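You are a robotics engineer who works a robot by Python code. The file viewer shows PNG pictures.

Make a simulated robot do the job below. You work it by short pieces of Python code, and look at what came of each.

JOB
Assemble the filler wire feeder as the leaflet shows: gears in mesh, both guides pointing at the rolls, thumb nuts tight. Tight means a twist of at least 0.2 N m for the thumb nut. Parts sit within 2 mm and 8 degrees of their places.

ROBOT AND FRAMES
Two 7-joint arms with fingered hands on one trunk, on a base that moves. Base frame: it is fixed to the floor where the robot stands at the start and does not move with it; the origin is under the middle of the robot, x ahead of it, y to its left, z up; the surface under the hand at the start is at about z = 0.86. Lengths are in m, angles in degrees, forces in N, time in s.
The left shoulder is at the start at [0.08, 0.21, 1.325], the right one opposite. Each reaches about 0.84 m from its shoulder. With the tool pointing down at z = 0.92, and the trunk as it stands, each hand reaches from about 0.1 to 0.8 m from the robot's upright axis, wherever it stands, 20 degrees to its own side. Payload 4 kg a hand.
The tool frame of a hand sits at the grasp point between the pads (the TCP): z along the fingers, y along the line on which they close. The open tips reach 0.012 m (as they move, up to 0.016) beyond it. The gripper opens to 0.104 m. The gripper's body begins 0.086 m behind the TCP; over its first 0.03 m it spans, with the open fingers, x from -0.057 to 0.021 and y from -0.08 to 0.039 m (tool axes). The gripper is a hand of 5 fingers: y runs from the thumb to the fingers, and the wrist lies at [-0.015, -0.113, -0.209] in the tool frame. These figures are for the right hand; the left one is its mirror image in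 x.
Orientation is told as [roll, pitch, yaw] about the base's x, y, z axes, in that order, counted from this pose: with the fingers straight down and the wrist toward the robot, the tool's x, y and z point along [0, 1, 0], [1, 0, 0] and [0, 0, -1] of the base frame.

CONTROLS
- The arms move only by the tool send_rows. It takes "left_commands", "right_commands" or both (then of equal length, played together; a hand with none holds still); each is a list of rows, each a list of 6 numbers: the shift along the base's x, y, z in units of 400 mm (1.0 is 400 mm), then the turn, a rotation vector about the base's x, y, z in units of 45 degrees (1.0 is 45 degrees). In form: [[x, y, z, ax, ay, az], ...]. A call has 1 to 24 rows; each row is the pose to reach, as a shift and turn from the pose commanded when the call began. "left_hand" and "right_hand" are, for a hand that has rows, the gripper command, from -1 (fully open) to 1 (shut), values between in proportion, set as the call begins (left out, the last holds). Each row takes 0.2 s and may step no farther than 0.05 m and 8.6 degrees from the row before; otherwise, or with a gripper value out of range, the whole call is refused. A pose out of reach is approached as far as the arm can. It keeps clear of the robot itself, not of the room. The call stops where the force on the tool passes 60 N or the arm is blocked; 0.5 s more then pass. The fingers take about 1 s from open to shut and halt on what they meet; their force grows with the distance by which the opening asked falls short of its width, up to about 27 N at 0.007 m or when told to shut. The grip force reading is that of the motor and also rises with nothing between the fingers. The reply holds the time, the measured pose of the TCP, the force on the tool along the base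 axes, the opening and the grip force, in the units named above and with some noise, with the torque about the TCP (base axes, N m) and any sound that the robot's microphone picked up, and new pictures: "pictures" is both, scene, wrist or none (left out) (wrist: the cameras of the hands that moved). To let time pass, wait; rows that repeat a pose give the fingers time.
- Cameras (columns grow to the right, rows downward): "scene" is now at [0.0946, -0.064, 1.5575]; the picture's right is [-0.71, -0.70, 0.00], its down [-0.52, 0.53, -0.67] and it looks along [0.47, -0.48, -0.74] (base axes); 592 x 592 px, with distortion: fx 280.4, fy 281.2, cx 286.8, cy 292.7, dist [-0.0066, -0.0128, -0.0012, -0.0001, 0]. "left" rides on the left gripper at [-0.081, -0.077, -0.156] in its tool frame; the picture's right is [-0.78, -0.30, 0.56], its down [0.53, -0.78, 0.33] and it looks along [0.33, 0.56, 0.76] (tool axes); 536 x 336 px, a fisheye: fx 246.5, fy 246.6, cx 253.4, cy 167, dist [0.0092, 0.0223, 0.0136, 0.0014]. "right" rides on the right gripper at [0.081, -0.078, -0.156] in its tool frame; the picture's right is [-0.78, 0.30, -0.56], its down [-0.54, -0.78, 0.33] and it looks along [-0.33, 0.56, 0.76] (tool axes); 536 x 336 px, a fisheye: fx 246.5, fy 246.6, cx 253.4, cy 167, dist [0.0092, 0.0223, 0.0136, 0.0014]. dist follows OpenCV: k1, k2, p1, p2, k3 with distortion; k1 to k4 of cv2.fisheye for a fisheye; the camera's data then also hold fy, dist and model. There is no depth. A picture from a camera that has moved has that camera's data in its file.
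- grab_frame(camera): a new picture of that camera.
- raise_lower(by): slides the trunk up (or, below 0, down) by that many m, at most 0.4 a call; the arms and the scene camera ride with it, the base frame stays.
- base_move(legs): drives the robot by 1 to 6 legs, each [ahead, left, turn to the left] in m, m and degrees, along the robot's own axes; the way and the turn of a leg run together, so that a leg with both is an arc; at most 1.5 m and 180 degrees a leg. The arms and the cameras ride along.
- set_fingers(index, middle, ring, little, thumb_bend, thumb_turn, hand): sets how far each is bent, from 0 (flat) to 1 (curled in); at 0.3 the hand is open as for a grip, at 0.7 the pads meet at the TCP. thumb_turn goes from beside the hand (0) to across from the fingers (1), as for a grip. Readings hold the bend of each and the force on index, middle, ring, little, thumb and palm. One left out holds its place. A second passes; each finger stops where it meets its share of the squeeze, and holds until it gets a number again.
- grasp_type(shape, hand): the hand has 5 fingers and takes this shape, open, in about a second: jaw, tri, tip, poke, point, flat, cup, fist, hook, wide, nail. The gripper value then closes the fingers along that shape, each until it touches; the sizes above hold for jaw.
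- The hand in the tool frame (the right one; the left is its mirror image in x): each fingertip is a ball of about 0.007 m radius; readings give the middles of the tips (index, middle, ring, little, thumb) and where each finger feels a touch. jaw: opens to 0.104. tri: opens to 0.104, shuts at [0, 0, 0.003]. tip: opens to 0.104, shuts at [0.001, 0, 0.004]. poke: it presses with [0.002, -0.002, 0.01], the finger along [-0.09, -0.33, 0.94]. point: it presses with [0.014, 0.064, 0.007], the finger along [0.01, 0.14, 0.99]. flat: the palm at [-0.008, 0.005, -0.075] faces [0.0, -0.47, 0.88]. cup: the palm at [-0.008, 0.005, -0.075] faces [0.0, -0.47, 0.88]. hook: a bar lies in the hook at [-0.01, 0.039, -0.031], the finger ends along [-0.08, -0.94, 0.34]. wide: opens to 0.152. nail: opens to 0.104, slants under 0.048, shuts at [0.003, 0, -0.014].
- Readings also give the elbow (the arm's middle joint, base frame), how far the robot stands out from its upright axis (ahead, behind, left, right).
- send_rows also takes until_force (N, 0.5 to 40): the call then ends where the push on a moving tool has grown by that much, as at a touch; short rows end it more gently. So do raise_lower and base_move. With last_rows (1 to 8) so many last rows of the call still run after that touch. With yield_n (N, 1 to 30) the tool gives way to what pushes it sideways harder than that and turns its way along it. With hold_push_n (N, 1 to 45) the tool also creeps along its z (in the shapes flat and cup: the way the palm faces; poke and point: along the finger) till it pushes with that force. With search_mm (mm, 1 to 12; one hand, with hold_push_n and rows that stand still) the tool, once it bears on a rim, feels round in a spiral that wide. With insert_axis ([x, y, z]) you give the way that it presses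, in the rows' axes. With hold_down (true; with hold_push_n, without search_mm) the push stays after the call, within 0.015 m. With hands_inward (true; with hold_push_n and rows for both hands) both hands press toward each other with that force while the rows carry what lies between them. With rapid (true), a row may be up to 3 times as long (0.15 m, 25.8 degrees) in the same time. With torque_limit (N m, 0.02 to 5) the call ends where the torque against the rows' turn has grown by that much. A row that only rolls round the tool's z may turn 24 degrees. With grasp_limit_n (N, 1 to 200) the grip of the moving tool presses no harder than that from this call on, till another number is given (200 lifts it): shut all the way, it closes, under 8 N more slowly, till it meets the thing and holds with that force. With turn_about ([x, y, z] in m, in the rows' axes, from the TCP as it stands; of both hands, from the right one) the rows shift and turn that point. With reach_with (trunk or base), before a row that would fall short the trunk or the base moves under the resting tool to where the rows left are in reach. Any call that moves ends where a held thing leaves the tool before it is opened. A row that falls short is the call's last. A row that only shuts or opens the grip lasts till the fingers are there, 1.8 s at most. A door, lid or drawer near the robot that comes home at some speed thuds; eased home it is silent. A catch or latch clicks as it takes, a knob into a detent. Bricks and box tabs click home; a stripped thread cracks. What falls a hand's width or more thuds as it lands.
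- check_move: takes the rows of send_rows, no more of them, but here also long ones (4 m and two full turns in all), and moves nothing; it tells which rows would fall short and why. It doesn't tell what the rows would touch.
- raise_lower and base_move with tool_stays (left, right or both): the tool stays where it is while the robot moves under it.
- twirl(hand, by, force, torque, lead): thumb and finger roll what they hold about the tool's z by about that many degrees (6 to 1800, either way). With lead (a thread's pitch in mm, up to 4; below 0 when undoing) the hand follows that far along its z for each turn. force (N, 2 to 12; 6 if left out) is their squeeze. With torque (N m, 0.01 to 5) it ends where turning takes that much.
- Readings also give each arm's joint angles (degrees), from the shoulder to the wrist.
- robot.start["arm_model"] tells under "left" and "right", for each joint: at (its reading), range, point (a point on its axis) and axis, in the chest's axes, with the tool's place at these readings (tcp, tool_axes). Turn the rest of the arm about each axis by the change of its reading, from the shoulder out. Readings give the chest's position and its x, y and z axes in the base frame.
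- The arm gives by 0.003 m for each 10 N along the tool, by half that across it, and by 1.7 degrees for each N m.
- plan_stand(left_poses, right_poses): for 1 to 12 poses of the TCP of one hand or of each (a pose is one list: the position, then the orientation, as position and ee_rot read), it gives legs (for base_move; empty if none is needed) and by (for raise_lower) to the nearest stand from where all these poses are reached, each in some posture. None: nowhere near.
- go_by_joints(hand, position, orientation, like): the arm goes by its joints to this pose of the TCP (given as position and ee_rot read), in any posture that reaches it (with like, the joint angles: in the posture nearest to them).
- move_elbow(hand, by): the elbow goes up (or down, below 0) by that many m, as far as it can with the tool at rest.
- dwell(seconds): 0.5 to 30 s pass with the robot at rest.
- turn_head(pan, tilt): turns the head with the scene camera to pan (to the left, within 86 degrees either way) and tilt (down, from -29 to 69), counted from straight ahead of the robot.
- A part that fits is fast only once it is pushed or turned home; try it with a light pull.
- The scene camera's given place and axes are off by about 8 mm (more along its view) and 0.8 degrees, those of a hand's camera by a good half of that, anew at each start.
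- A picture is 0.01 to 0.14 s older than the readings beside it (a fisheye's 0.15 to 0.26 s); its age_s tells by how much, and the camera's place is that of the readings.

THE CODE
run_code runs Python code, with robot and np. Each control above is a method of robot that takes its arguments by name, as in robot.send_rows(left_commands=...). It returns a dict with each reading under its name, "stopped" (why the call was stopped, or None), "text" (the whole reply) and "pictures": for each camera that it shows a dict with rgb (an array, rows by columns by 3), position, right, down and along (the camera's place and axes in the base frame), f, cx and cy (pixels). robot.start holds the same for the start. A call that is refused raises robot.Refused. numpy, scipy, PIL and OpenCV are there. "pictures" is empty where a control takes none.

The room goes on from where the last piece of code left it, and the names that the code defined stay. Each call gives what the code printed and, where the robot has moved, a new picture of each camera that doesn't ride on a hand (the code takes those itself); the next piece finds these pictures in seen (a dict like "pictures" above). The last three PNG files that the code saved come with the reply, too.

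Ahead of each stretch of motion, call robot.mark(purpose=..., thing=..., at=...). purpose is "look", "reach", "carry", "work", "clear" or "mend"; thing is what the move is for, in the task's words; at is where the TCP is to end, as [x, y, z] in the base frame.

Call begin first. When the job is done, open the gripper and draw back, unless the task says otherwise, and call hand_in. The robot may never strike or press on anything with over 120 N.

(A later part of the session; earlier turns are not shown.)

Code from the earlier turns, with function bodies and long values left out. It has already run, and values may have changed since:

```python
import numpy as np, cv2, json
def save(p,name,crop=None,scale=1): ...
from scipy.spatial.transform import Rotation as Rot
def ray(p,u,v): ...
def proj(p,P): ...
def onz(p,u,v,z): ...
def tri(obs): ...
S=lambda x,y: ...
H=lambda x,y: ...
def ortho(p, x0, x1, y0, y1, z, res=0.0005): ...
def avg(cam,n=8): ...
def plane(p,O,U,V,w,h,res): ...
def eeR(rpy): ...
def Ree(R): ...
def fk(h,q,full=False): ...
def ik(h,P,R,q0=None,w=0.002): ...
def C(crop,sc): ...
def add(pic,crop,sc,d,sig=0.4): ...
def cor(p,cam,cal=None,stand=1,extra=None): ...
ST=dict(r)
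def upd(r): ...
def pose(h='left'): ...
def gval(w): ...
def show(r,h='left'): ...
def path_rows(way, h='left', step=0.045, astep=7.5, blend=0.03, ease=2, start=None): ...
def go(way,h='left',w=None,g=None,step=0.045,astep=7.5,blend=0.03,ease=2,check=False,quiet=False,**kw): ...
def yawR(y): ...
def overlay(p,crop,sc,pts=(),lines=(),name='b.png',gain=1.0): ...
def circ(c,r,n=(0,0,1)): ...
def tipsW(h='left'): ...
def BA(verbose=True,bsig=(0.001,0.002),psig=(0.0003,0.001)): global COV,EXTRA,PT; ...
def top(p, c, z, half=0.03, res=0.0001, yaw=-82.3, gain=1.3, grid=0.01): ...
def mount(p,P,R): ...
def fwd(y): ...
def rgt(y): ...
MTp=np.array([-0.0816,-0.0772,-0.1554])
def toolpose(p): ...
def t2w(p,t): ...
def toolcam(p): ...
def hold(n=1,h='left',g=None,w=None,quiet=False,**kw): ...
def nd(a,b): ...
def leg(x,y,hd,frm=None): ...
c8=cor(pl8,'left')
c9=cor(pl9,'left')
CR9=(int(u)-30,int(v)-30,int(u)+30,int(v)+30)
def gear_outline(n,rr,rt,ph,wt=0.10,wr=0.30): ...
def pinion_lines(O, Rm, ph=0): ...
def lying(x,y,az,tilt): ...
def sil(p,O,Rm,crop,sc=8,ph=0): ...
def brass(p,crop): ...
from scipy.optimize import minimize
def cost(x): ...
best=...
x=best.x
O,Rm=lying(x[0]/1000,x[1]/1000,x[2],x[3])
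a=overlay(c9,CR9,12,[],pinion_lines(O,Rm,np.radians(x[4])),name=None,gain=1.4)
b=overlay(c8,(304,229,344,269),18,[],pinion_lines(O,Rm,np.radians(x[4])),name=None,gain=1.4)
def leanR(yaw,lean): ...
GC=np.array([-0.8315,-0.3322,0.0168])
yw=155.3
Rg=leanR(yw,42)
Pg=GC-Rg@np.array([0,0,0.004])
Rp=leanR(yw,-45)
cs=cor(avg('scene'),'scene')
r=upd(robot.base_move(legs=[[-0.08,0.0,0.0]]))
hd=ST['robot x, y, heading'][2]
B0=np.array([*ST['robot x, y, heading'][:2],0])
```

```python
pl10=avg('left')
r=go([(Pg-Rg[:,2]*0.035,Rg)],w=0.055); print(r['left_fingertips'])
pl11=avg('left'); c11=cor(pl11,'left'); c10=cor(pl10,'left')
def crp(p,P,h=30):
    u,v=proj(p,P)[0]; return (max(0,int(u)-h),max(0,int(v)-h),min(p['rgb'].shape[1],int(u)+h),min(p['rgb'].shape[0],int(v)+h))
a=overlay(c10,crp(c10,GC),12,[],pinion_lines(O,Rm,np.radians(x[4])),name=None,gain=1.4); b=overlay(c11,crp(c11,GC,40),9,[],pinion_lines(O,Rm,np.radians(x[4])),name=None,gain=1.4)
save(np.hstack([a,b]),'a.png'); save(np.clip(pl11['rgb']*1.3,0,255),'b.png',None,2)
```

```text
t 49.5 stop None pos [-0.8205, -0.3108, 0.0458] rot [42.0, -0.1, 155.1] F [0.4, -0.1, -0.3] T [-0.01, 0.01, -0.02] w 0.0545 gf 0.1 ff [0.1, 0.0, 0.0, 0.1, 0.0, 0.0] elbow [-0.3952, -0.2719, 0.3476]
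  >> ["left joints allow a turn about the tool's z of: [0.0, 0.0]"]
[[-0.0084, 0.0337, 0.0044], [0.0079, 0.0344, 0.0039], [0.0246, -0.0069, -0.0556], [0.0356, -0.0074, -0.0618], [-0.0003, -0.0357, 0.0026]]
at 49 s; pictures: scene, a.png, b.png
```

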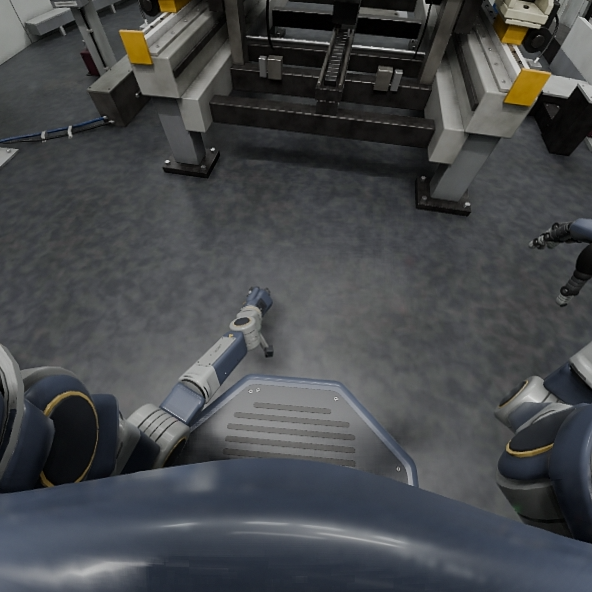

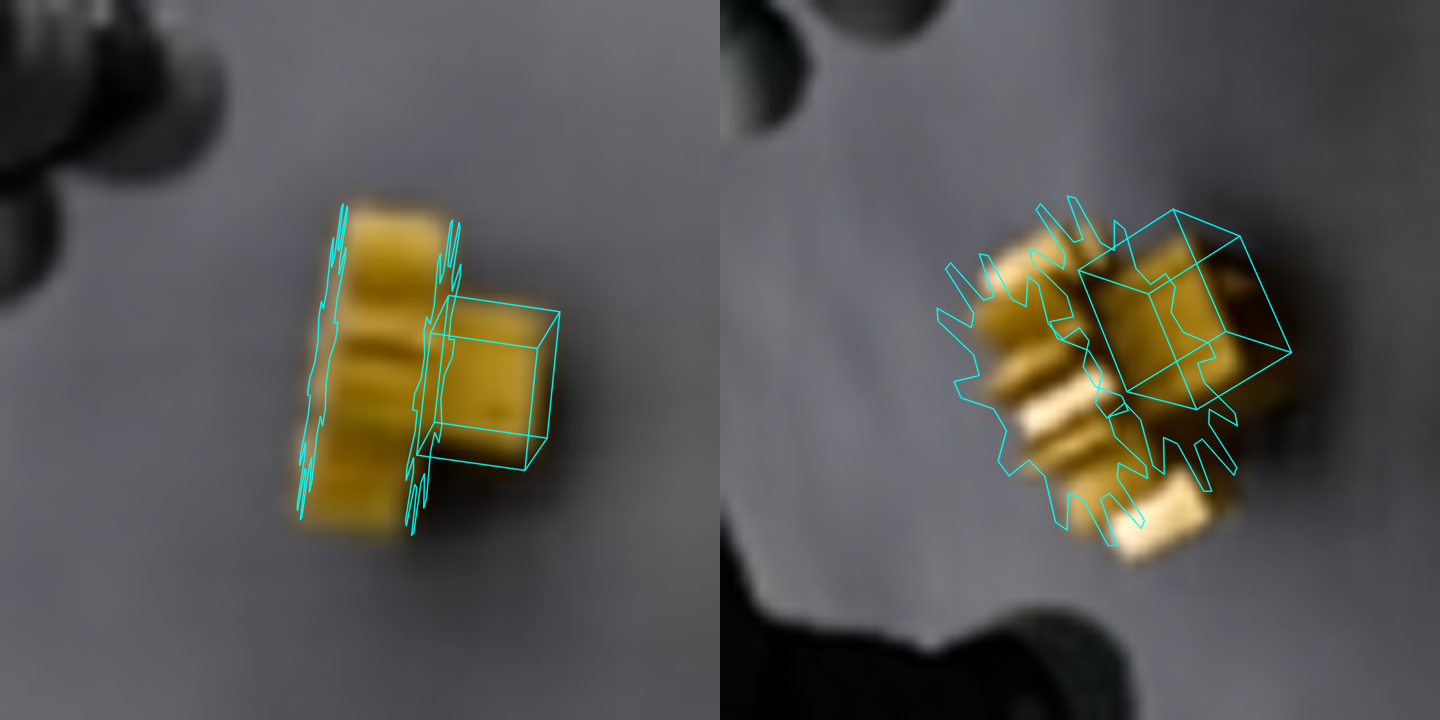

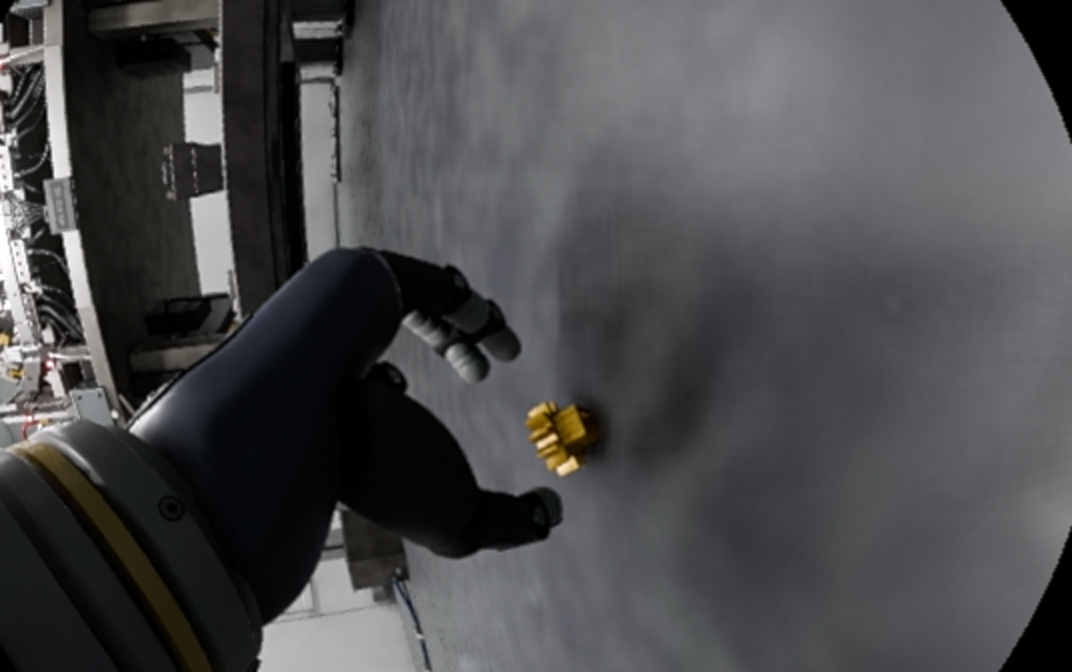

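```python
PD=dict(t=0.010,h=0.012,rt=0.0172)
def pinion_lines(O,Rm,ph=0):
    g=gear_outline(12,0.012,PD['rt'],ph); L=[]; t=PD['t']; H_=t+PD['h']
    for z in (0,t): L.append(O+np.c_[g,np.full(len(g),z)]@Rm.T)
    sq=np.array([[1,1],[1,-1],[-1,-1],[-1,1],[1,1]])*0.007
    for z in (t,H_): L.append(O+np.c_[sq,np.full(5,z)]@Rm.T)
    for c in sq[:4]: L.append(O+np.array([[*c,t],[*c,H_]])@Rm.T)
    return L
views=[(c10,crp(c10,GC)),(c11,crp(c11,GC,40))]; MS=[brass(*v) for v in views]
def mk(x):
    PD['t']=x[6]/1000; _,Rm=lying(0,0,x[3],x[4]); return x[:3]/1000-Rm[:,2]*PD['t']/2,Rm
def cost(x):
    O,Rm=mk(x); return sum(((sil(p,O,Rm,cr,ph=np.radians(x[5]))-m)**2).sum() for (p,cr),m in zip(views,MS))
best=None
for ph in (0,15):
    x0=np.array([-831.5,-332,16,65,39,ph,10.5],float)
    o=minimize(cost,x0,method='Nelder-Mead',options=dict(initial_simplex=np.vstack([x0,x0+np.diag([2,2,2,6,6,6,1])]),maxfev=600,xatol=0.05,fatol=0.01)); print(o.x,o.fun)
    if best is None or o.fun<best.fun: best=o
x=best.x; O,Rm=mk(x)
a=overlay(c10,crp(c10,GC),12,[],pinion_lines(O,Rm,np.radians(x[5])),name=None,gain=1.4); b=overlay(c11,crp(c11,GC,40),9,[],pinion_lines(O,Rm,np.radians(x[5])),name=None,gain=1.4)
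save(np.hstack([a,b]),'a.png')
Pt,Rt=toolpose(pl11); print('gear middle in tool',Rt.T@(x[:3]/1000-Pt),'axis',Rt.T@Rm[:,2],Pt,pose()[0])
```

```text
[-829.8672 -333.4385   14.8218   66.2756   42.0938   -2.0988   10.7179] 72.25073468547954
[-830.2361 -333.7107   14.4933   65.3833   41.6652   27.4147   10.6356] 72.59474760989639
gear middle in tool [-0.0011  0.0003  0.0394] axis [-0.9998  0.017   0.0044] [-0.8189 -0.3105  0.0449] [-0.8205 -0.3108  0.0458]
at 49 s; pictures: a.png
```

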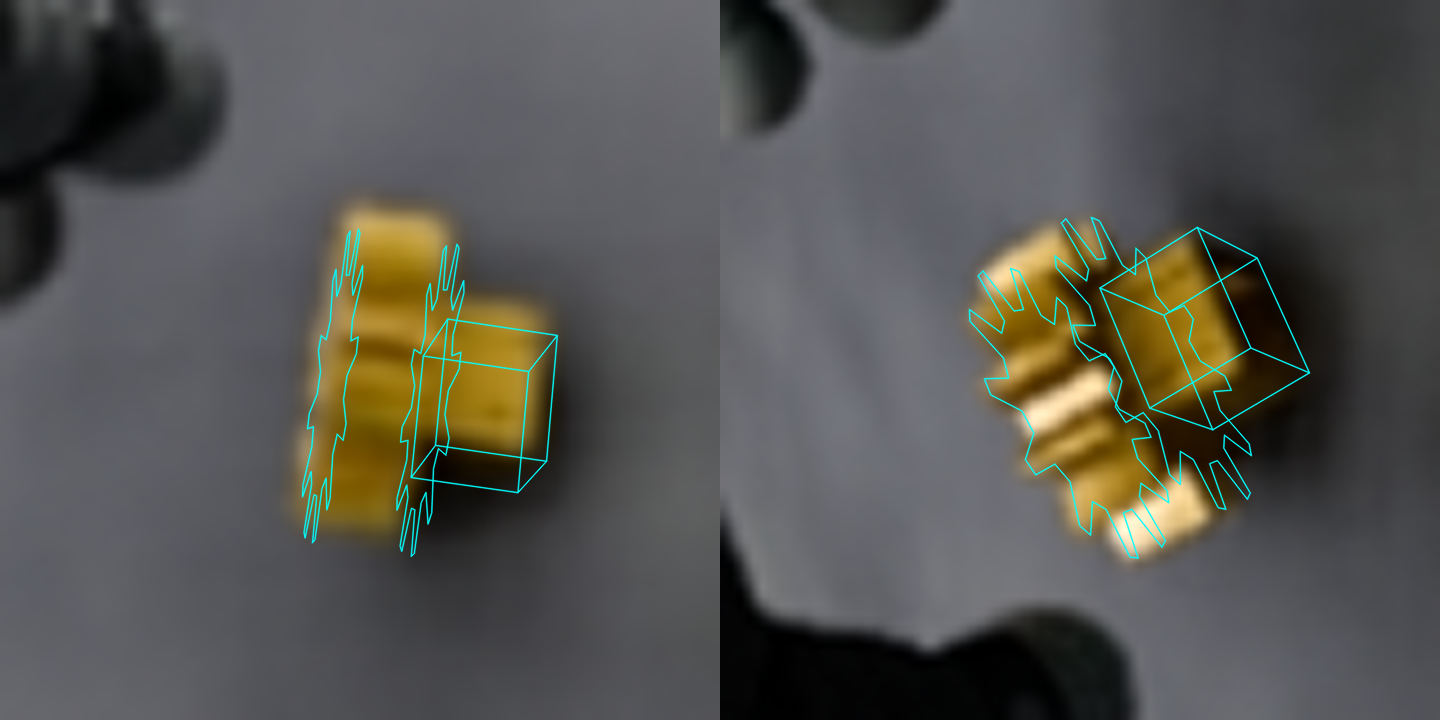

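```python
P,R=pose()
r=go([(P+R@np.array([-0.0008,0.0003,0.0348]),None)],step=0.012,ease=1,until_force=3)
r=hold(g=1,grasp_limit_n=6); print(r['left_fingertips'])
pl12=avg('left'); save(np.clip(pl12['rgb']*1.6,0,255),'a.png',(205,150,315,260),9)
```

```text
t 51.3 stop None pos [-0.8318, -0.3296, 0.0196] rot [42.0, -0.1, 155.1] F [-0.4, -1.2, -0.1] T [0.0, 0.04, -0.03] w 0.0545 gf 0.1 ff [0.1, 0.0, 0.1, 0.0, 0.0, 0.0] elbow [-0.4223, -0.2828, 0.348]
  >> ["left joints allow a turn about the tool's z of: [0.0, 0.0]"]
t 52.8 stop None pos [-0.8314, -0.3295, 0.0195] rot [41.9, -0.2, 155.1] F [0.7, 1.0, 0.5] T [0.01, 0.01, 0.01] w 0.0283 gf 6.1 ff [2.4, 1.2, 0.0, 0.0, 3.2, 0.0] elbow [-0.4201, -0.2841, 0.3488]
  >> ['left_mean force: [0.12, -0.05, -0.06]', 'left_touch: [[-0.0059, 0.0156, 0.0026], [0.0044, 0.0176, 0.0012], -, -, [0.0004, -0.0168, 0.0017]]', 'right_mean force: [-0.06, 0.12, 0.04]', "left joints allow a turn about the tool's z of: [0.0, 0.0]"]
[[-0.0089, 0.0203, 0.0051], [0.0091, 0.0189, 0.0043], [0.0251, -0.0061, -0.0569], [0.0358, -0.0085, -0.0642], [0.0, -0.0216, 0.0024]]
at 53 s; pictures: scene, a.png
```

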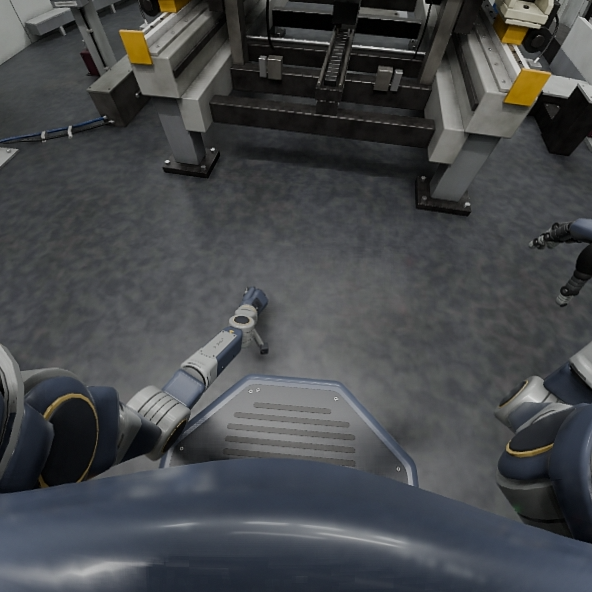

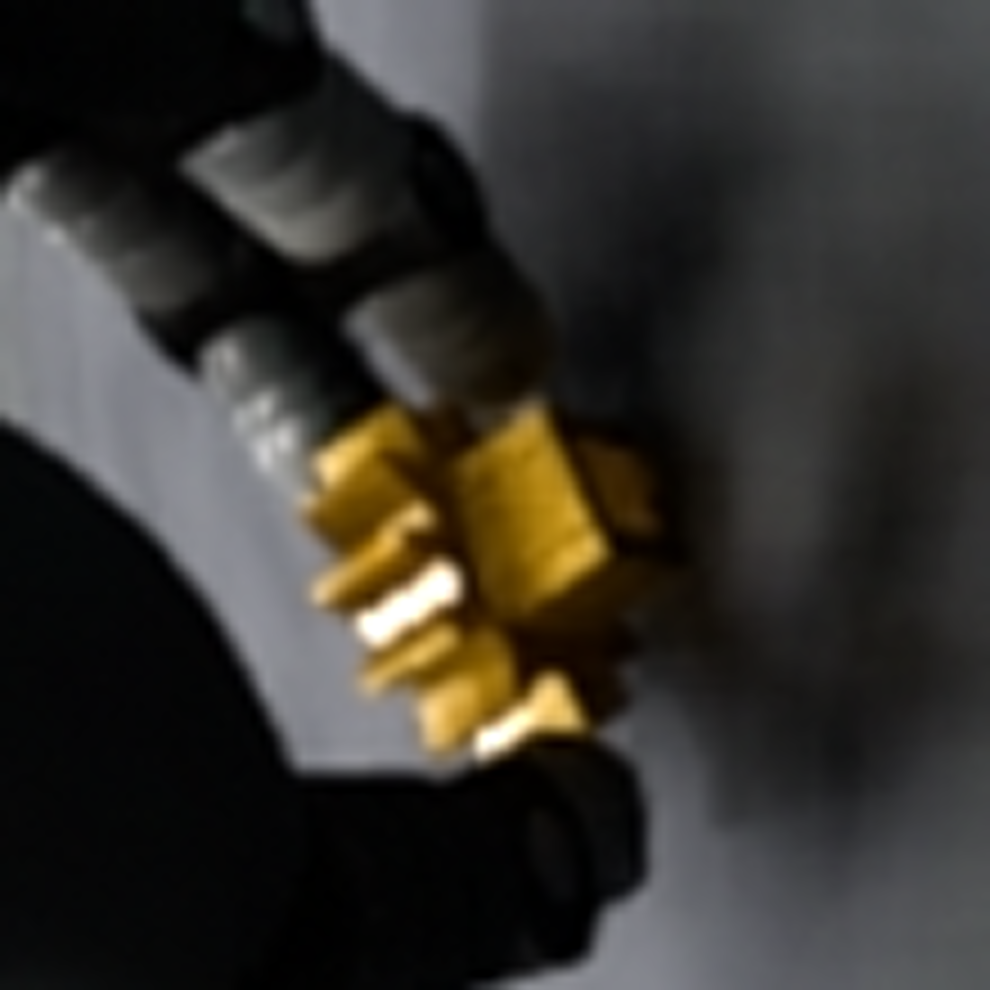

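```python
P,R=pose(); Pp=B0+0.47*fwd(hd)-0.125*rgt(hd); Rp=leanR(hd-5,-46)
r=go([(P+[0.003,0.005,0.022],None),(Pp+[0,0,0.034],Rp)],step=0.02,astep=7,grasp_limit_n=8,blend=0.012); print(r['left_fingertips'])
pl13=avg('left'); save(np.clip(pl13['rgb']*1.4,0,255),'a.png',(205,150,315,260),9)
```

```text
t 56.6 stop None pos [-0.7781, -0.2713, 0.0349] rot [-46.1, 0.1, -170.2] F [0.8, 0.1, -0.7] T [-0.03, -0.05, -0.02] w 0.0167 gf 8.2 ff [7.6, 2.8, 0.1, 0.0, 6.0, 0.1] elbow [-0.415, -0.325, 0.3558]
  >> ['left_touch: [[-0.0064, 0.0185, 0.0051], [0.0038, 0.0156, 0.0015], -, -, [-0.0002, -0.0117, 0.0029]]', "left joints allow a turn about the tool's z of: [20.0, -20.0]"]
[[-0.0085, 0.0154, 0.0041], [0.0093, 0.012, 0.0022], [0.0258, -0.0054, -0.0665], [0.0367, -0.0051, -0.0703], [-0.0002, -0.0158, 0.0022]]
at 57 s; pictures: scene, a.png
```

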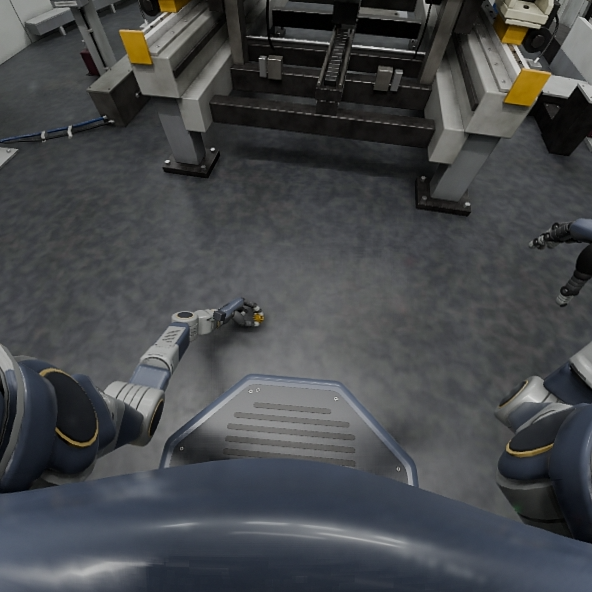

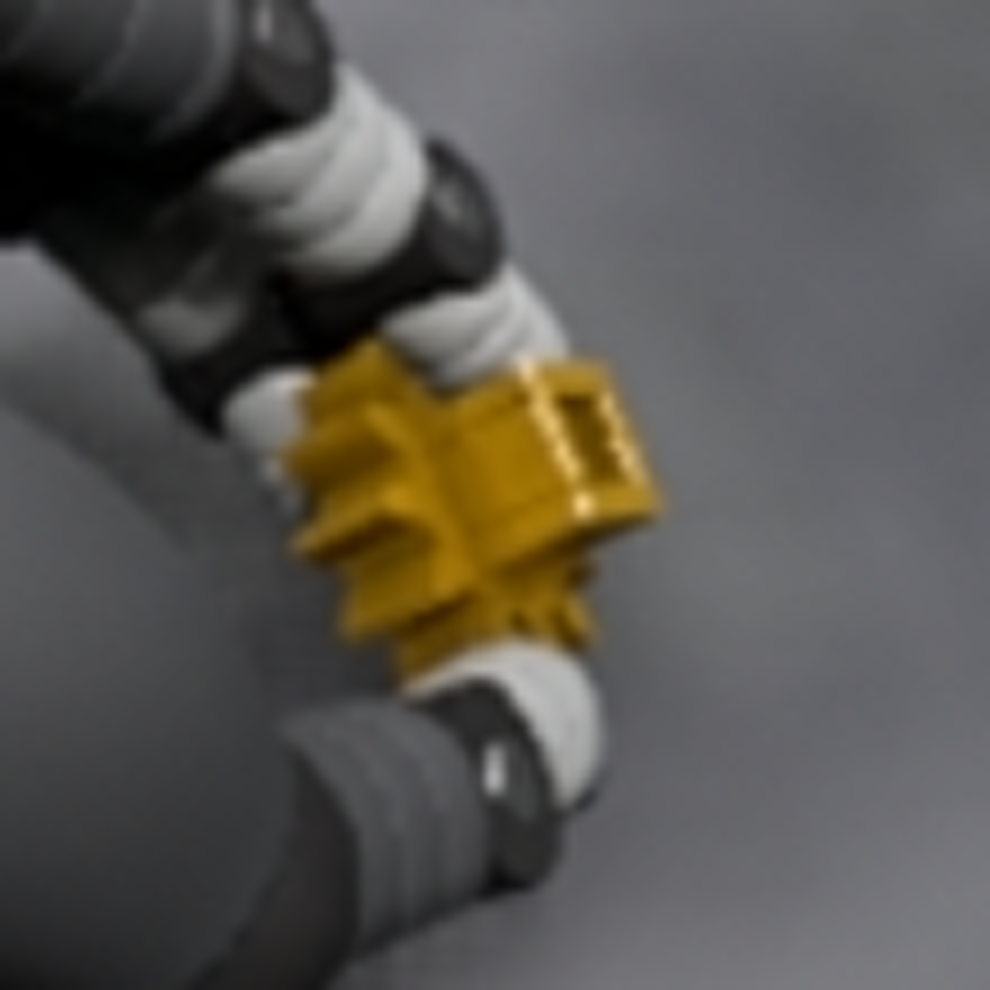

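```python
P,R=pose()
r=go([(P-[0,0,0.02],None)],step=0.004,ease=0,until_force=2)
r=hold(n=2,w=0.055); print(r['left_fingertips'])
pl14=avg('left'); save(np.clip(pl14['rgb']*1.4,0,255),'a.png',(195,140,335,280),7)
```

```text
t 58.5 stop stopped in row 6 (left hand): the force on the tool changed by as much as was asked; the commanded pose now lies on the row's line, as far along as the tool got pos [-0.7788, -0.2741, 0.0181] rot [-45.9, 0.1, -170.3] F [-0.2, -0.9, 0.7] T [0.02, 0.06, 0.04] w 0.0168 gf 8.0 ff [7.9, 2.7, 0.0, 0.0, 5.9, 0.0] elbow [-0.44, -0.3298, 0.3586]
  >> ['left_touch: [[-0.0074, 0.0186, 0.0053], [0.0067, 0.0132, 0.0042], -, -, [-0.0008, -0.0123, 0.0017]]', "left joints allow a turn about the tool's z of: [10.0, -20.0]", "stopped in row 6 (left hand): the force on the tool changed by as much as was asked; the commanded pose now lies on the row's line, as far along as the tool got"]
t 60.4 stop None pos [-0.7794, -0.2731, 0.0177] rot [-46.0, 0.0, -170.1] F [-1.3, -0.9, 1.9] T [-0.02, 0.08, 0.02] w 0.0587 gf 0.0 ff [3.5, 4.0, 0.1, 0.0, 0.0, 0.0] elbow [-0.44, -0.3298, 0.3586]
  >> ['left_mean force: [0.06, -0.07, 0.78]', 'left_touch: [[-0.0045, 0.0378, 0.0043], [0.008, 0.0389, 0.0067], -, -, -]', 'right_mean force: [-0.11, -0.14, 0.01]', "left joints allow a turn about the tool's z of: [10.0, -20.0]"]
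[[-0.0092, 0.0358, 0.0036], [0.0086, 0.0395, 0.0036], [0.0253, -0.007, -0.0566], [0.0355, -0.0073, -0.0618], [-0.0001, -0.0347, 0.0031]]
at 61 s; pictures: scene, a.png
```

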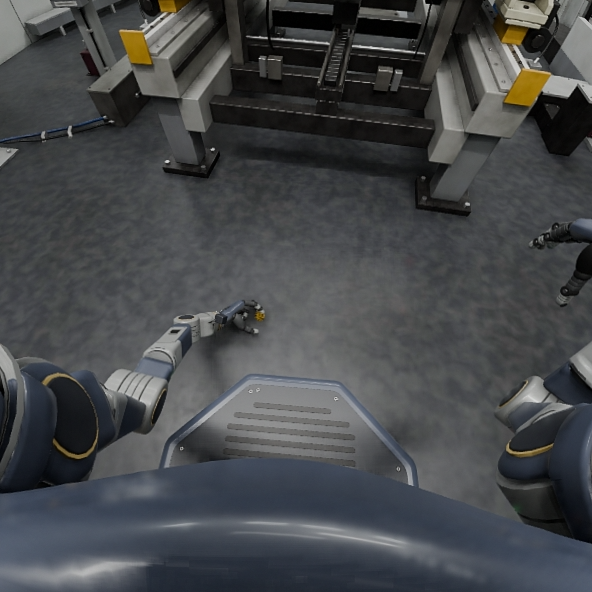

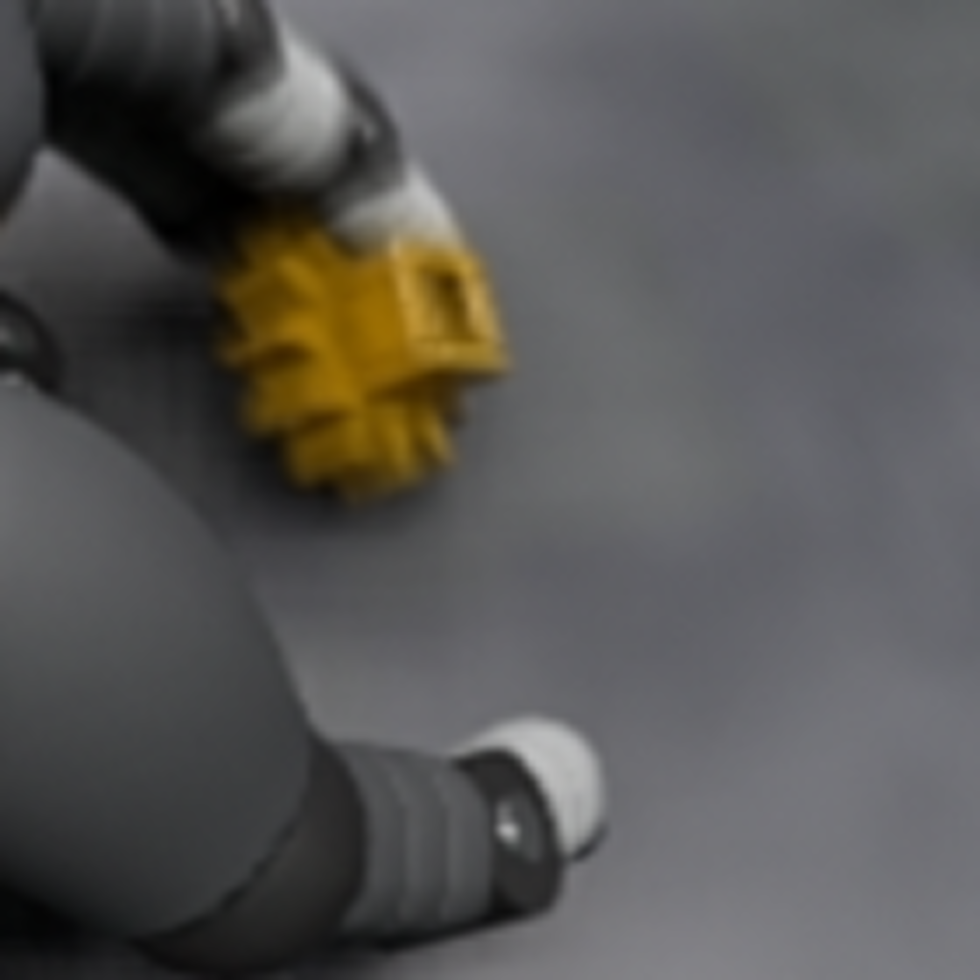

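```python
print(ST['left_bend'])
r=upd(robot.set_fingers(middle=0.27,hand='left')); show(r); print(r['left_fingertips'],r['left_bend'])
pl15=avg('left'); save(np.clip(pl15['rgb']*1.4,0,255),'a.png',(195,120,335,260),7)
```

```text
[0.48, 0.45, 0.95, 0.96, 0.49, 1.0]
t 63.2 stop None pos [-0.7789, -0.2728, 0.0171] rot [-45.9, 0.2, -170.2] F [0.4, -0.6, 0.3] T [0.01, 0.03, 0.04] w 0.0573 gf 2.3 ff [2.3, 2.2, 0.0, 0.0, 0.1, 0.0] elbow [-0.44, -0.3298, 0.3586]
  >> ['left_mean force: [0.46, 0.47, 1.39]', 'left_touch: [[-0.0065, 0.0375, 0.0043], [0.006, 0.0446, 0.0038], -, -, -]', 'right_mean force: [-0.06, 0.12, -0.16]']
[[-0.0088, 0.0361, 0.0043], [0.0077, 0.0463, 0.0045], [0.0253, -0.007, -0.0566], [0.0355, -0.0073, -0.0618], [-0.0001, -0.0347, 0.0031]] [0.47, 0.4, 0.95, 0.96, 0.5, 1.0]
at 63 s; pictures: scene, a.png
```

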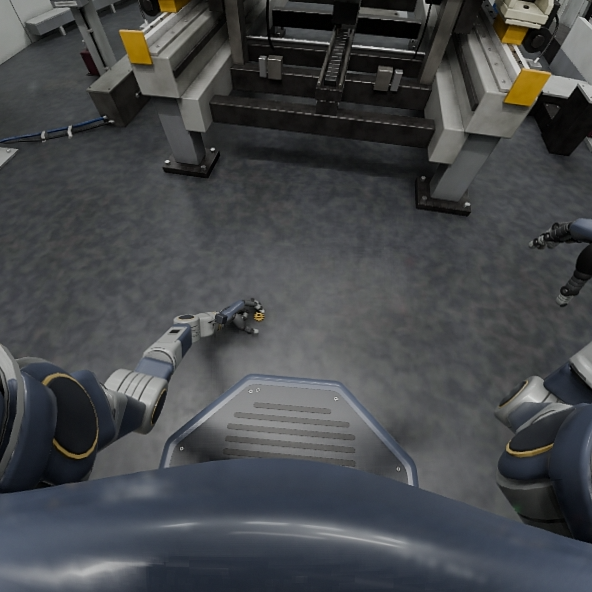

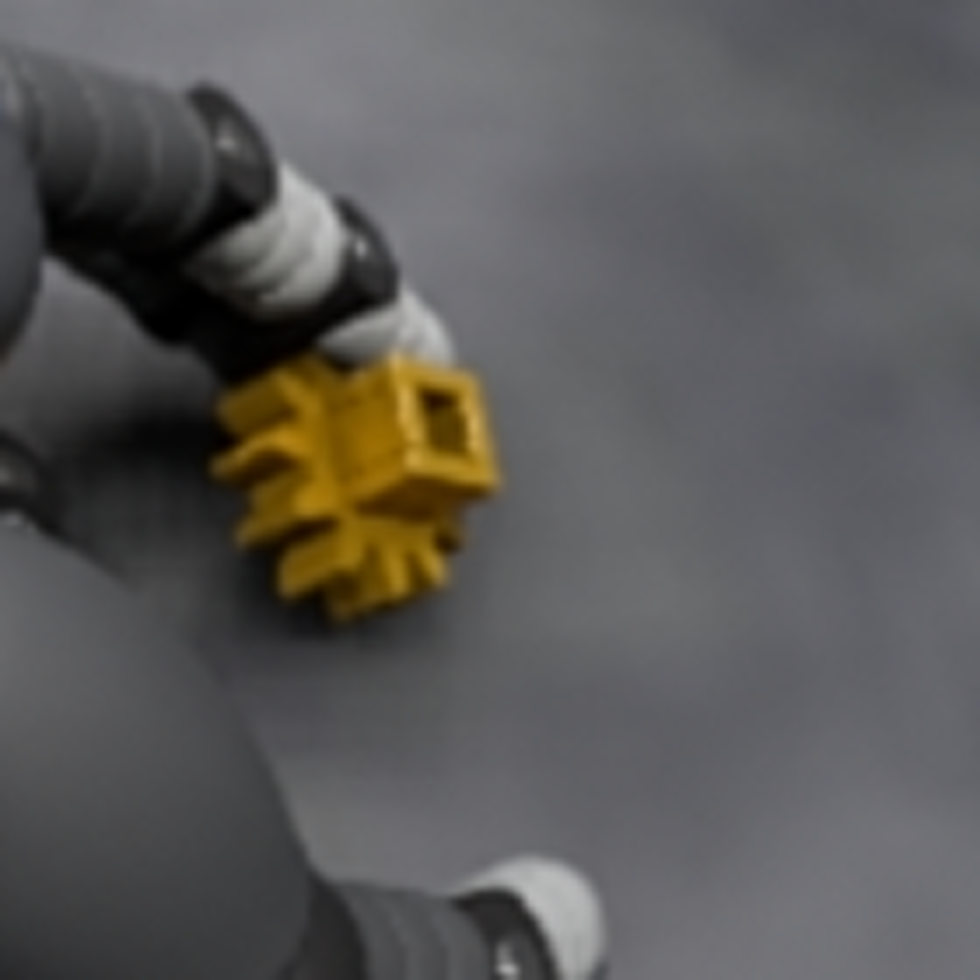

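```python
r=upd(robot.set_fingers(middle=0.15,hand='left')); show(r); print(r['left_fingertips'],r['left_bend'])
pl15=avg('left'); save(np.clip(pl15['rgb']*1.4,0,255),'a.png',(195,120,335,260),7)
```

```text
t 64.7 stop None pos [-0.7786, -0.2728, 0.0173] rot [-46.0, -0.1, -170.1] F [1.4, 0.4, 1.2] T [0.01, 0.01, -0.02] w 0.0568 gf 0.1 ff [0.1, 0.7, 0.0, 0.0, 0.0, 0.0] elbow [-0.4345, -0.3305, 0.3613]
  >> ['left_mean force: [0.89, 0.56, 1.78]', 'left_touch: [-, [0.0162, 0.0692, 0.0073], -, -, -]', 'right_mean force: [0.04, -0.17, -0.1]']
[[-0.0083, 0.036, 0.004], [0.012, 0.0675, 0.0006], [0.0253, -0.007, -0.0566], [0.0355, -0.0073, -0.0618], [-0.0001, -0.0347, 0.0031]] [0.47, 0.26, 0.95, 0.96, 0.48, 1.0]
at 65 s; pictures: scene, a.png
```

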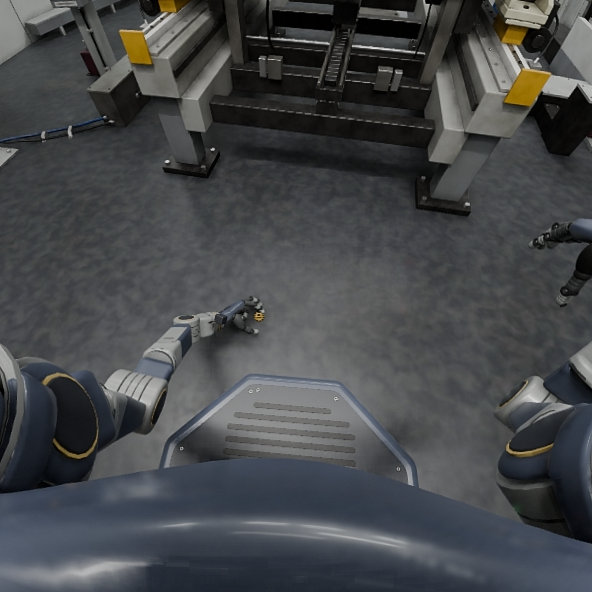

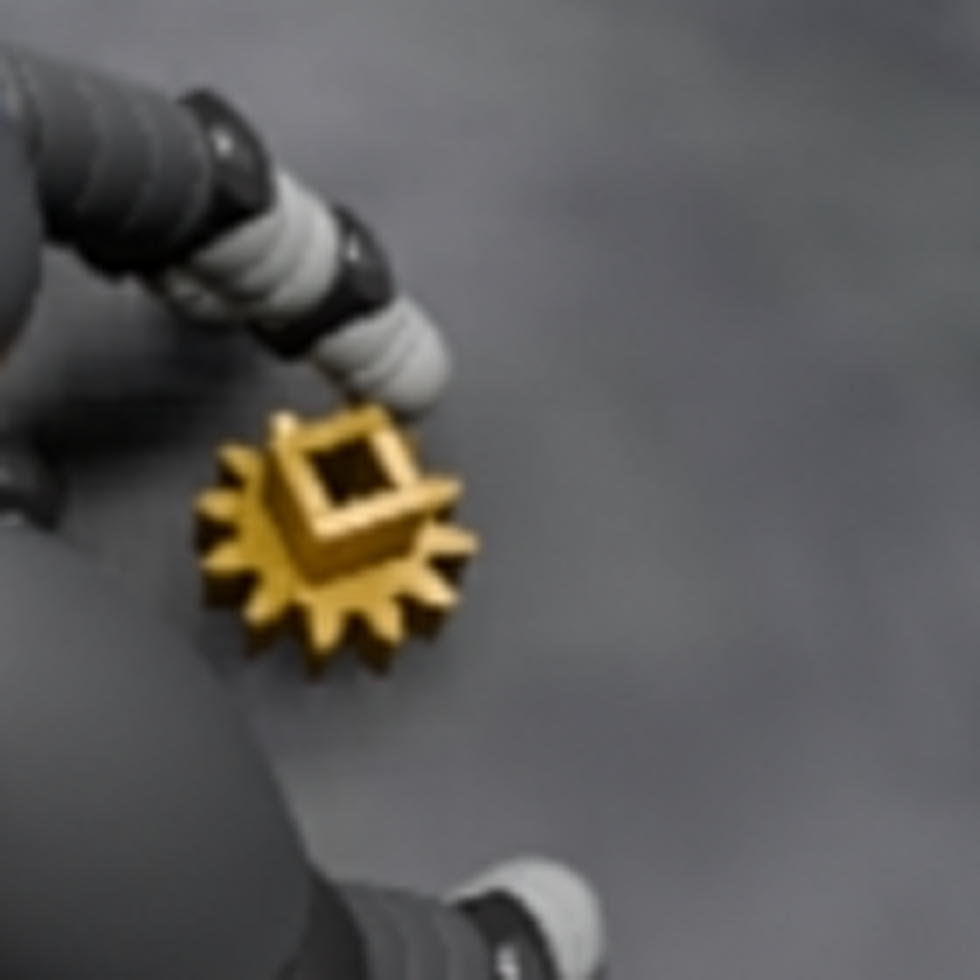

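```python
c15=cor(pl15,'left'); f=C((195,120),7); PD['t']=0.0105
Ht=onz(c15,*f(350,470),0.0225); print(Ht)
def flatR(a): return Rot.from_euler('z',a,degrees=True).as_matrix()
def fit_flat_pinion(c,Ht,z0,a0s=(0,30,60),h=32):
    cr=crp(c,Ht-[0,0,0.012],h); m=brass(c,cr); best=None
    def cost(x): return ((sil(c,np.array([x[0]/1000,x[1]/1000,z0]),flatR(x[2]),cr,ph=0)-m)**2).sum()
    for a0 in a0s:
        x0=np.array([Ht[0]*1000,Ht[1]*1000,a0]); o=minimize(cost,x0,method='Nelder-Mead',options=dict(initial_simplex=np.vstack([x0,x0+np.diag([1.5,1.5,8])]),maxfev=150,xatol=0.05,fatol=0.02)); print(o.x,o.fun)
        if best is None or o.fun<best.fun: best=o
    return best.x,cr
xx,cr=fit_flat_pinion(c15,Ht,0.0,(0,15,30,45,60,75))
a=overlay(c15,cr,11,[],pinion_lines(np.array([xx[0]/1000,xx[1]/1000,0]),flatR(xx[2])),name=None,gain=1.4)
b=top(c15,Ht,0.0105,half=0.0352,yaw=-165)[:704,:704]
save(np.hstack([a,b]),'a.png')
```

```text
[-0.7979 -0.2771  0.0225]
[-798.8601 -277.0941   18.6723] 63.287880187855095
[-798.8605 -277.0862   18.6729] 63.295444956017306
[-798.8552 -277.0466   48.3666] 70.0529522069125
[-798.8553 -277.1308   48.3779] 70.15712335689479
[-798.8567 -277.117    78.6348] 68.49527706850688
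[-798.8262 -277.0814   78.7577] 68.49216646161268
at 65 s; pictures: a.png
```

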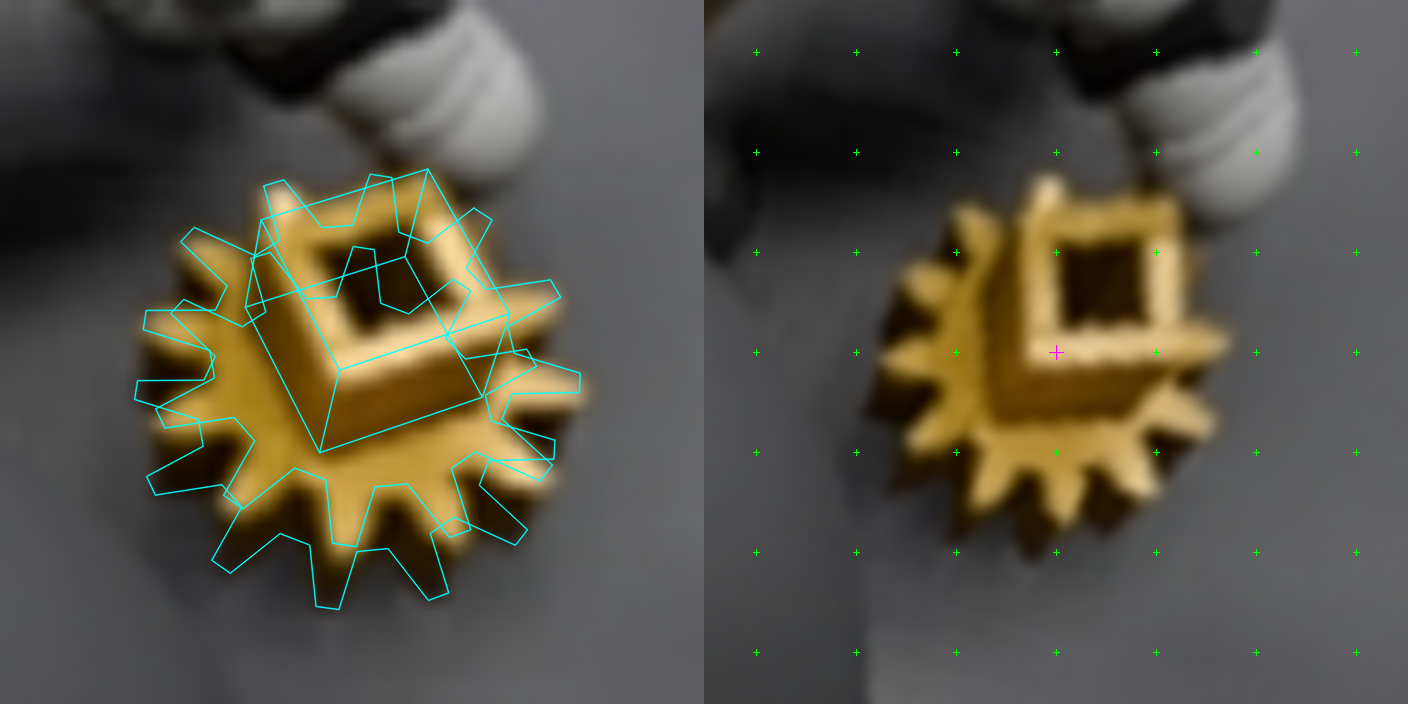

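```python
P,R=pose(); PC=np.array([-0.7986,-0.2770,0]); yw=-176.7
r=go([(P+[0,0,0.028],None),(PC+[0,0,0.05],yawR(yw))],step=0.02,blend=0.012); print(r['left_fingertips'])
pl16=avg('left'); c16=cor(pl16,'left')
xx,cr=fit_flat_pinion(c16,PC+[0,0,0.0225],0.0,(18,))
a=overlay(c16,cr,11,[],pinion_lines(np.array([xx[0]/1000,xx[1]/1000,0]),flatR(xx[2])),name=None,gain=1.4)
b=top(c16,PC,0.0105,half=0.0352,yaw=yw)[:704,:704]
save(np.hstack([a,b]),'a.png'); Pt,Rt=toolpose(pl16); print(Pt,Ree(Rt),'in tool',Rt.T@(np.array([xx[0]/1000,xx[1]/1000,0])-Pt))
```

```text
t 67.2 stop None pos [-0.7978, -0.2776, 0.0513] rot [0.2, 0.2, -176.4] F [-1.0, -0.2, 0.1] T [0.03, -0.01, 0.01] w 0.0567 gf 0.0 ff [0.0, 0.0, 0.0, 0.0, 0.0, 0.0] elbow [-0.3943, -0.2947, 0.3466]
  >> ["left joints allow a turn about the tool's z of: [90.0, -110.0]"]
[[-0.0083, 0.036, 0.004], [0.0109, 0.0828, -0.0016], [0.0253, -0.007, -0.0566], [0.0355, -0.0073, -0.0618], [-0.0001, -0.0347, 0.0031]]
[-798.8753 -279.4511   18.486 ] 22.005142203595746
[-0.7974 -0.2774  0.0517] [   0.1195    0.3563 -176.5584] in tool [0.0019 0.0019 0.0517]
at 67 s; pictures: scene, a.png
```

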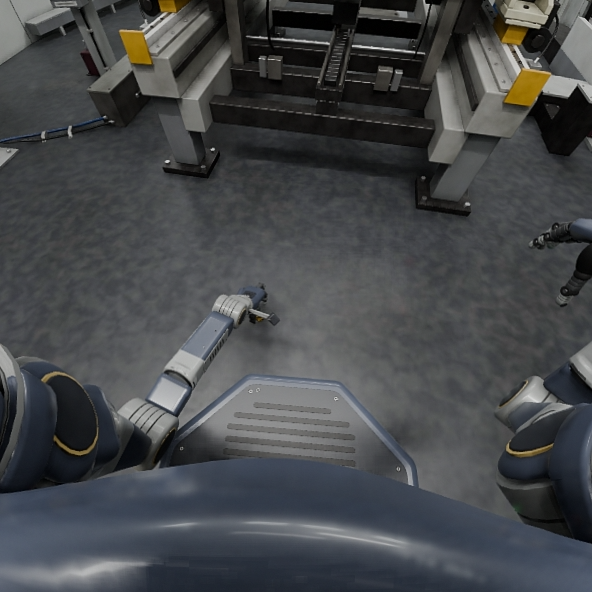

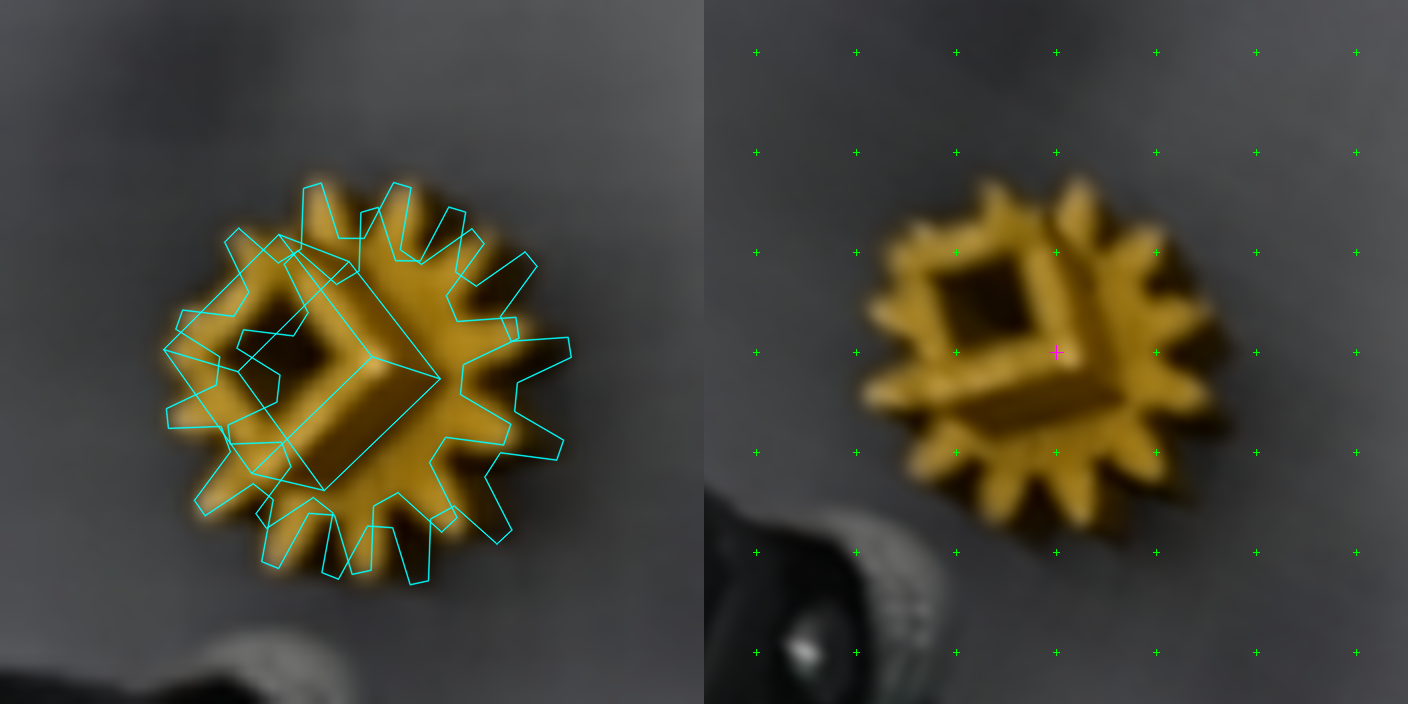

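```python
P,R=pose(); tg=P+R@np.array([0.0014,0.0014,0.05]); tg[2]=0.018
r=go([(tg,yawR(yw))],w=0.048,step=0.015,ease=1); print(r['left_fingertips'])
P,R=pose()
r=go([(P-[0,0,0.009],None)],step=0.003,ease=0,until_force=2); print(r['left_fingertips'])
pl17=avg('left'); Pt,Rt=toolpose(pl17); c17=cor(pl17,'left')
xx,cr=fit_flat_pinion(c17,np.array([tg[0],tg[1],0.0225]),0.0,(18,),h=36); print('in tool',Rt.T@(np.array([xx[0]/1000,xx[1]/1000,0])-Pt))
overlay(c17,cr,11,[],pinion_lines(np.array([xx[0]/1000,xx[1]/1000,0]),flatR(xx[2])),name='a.png',gain=1.4)
```

```text
t 68.5 stop None pos [-0.7989, -0.2793, 0.0166] rot [-0.3, 0.2, -177.1] F [-0.5, 0.3, -1.5] T [0.0, 0.03, -0.01] w 0.0463 gf 0.0 ff [0.0, 0.1, 0.0, 0.0, 0.0, 0.0] elbow [-0.4093, -0.3018, 0.3505]
  >> ["left joints allow a turn about the tool's z of: [80.0, -90.0]"]
[[-0.0094, 0.0291, 0.0038], [0.0087, 0.0326, 0.0043], [0.0253, -0.007, -0.0566], [0.0355, -0.0073, -0.0618], [-0.0001, -0.029, 0.0025]]
t 69.8 stop stopped in row 4 (left hand): the force on the tool changed by as much as was asked; the commanded pose now lies on the row's line, as far along as the tool got pos [-0.7987, -0.2784, 0.0127] rot [-0.3, 0.2, -177.1] F [0.4, -0.2, 0.4] T [-0.01, -0.02, 0.05] w 0.0479 gf 0.0 ff [0.0, 0.0, 0.0, 0.0, 0.1, 0.0] elbow [-0.4171, -0.305, 0.3509]
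  >> ["left joints allow a turn about the tool's z of: [70.0, -90.0]", "stopped in row 4 (left hand): the force on the tool changed by as much as was asked; the commanded pose now lies on the row's line, as far along as the tool got"]
[[-0.0097, 0.0311, 0.0035], [0.0088, 0.0316, 0.0034], [0.0242, -0.0069, -0.0543], [0.0355, -0.0073, -0.0618], [0.0004, -0.0321, 0.0032]]
[-798.98   -279.0863   17.9679] 42.975383603038324
in tool [-0.0003  0.0002  0.0116]
at 70 s; pictures: scene, a.png
```

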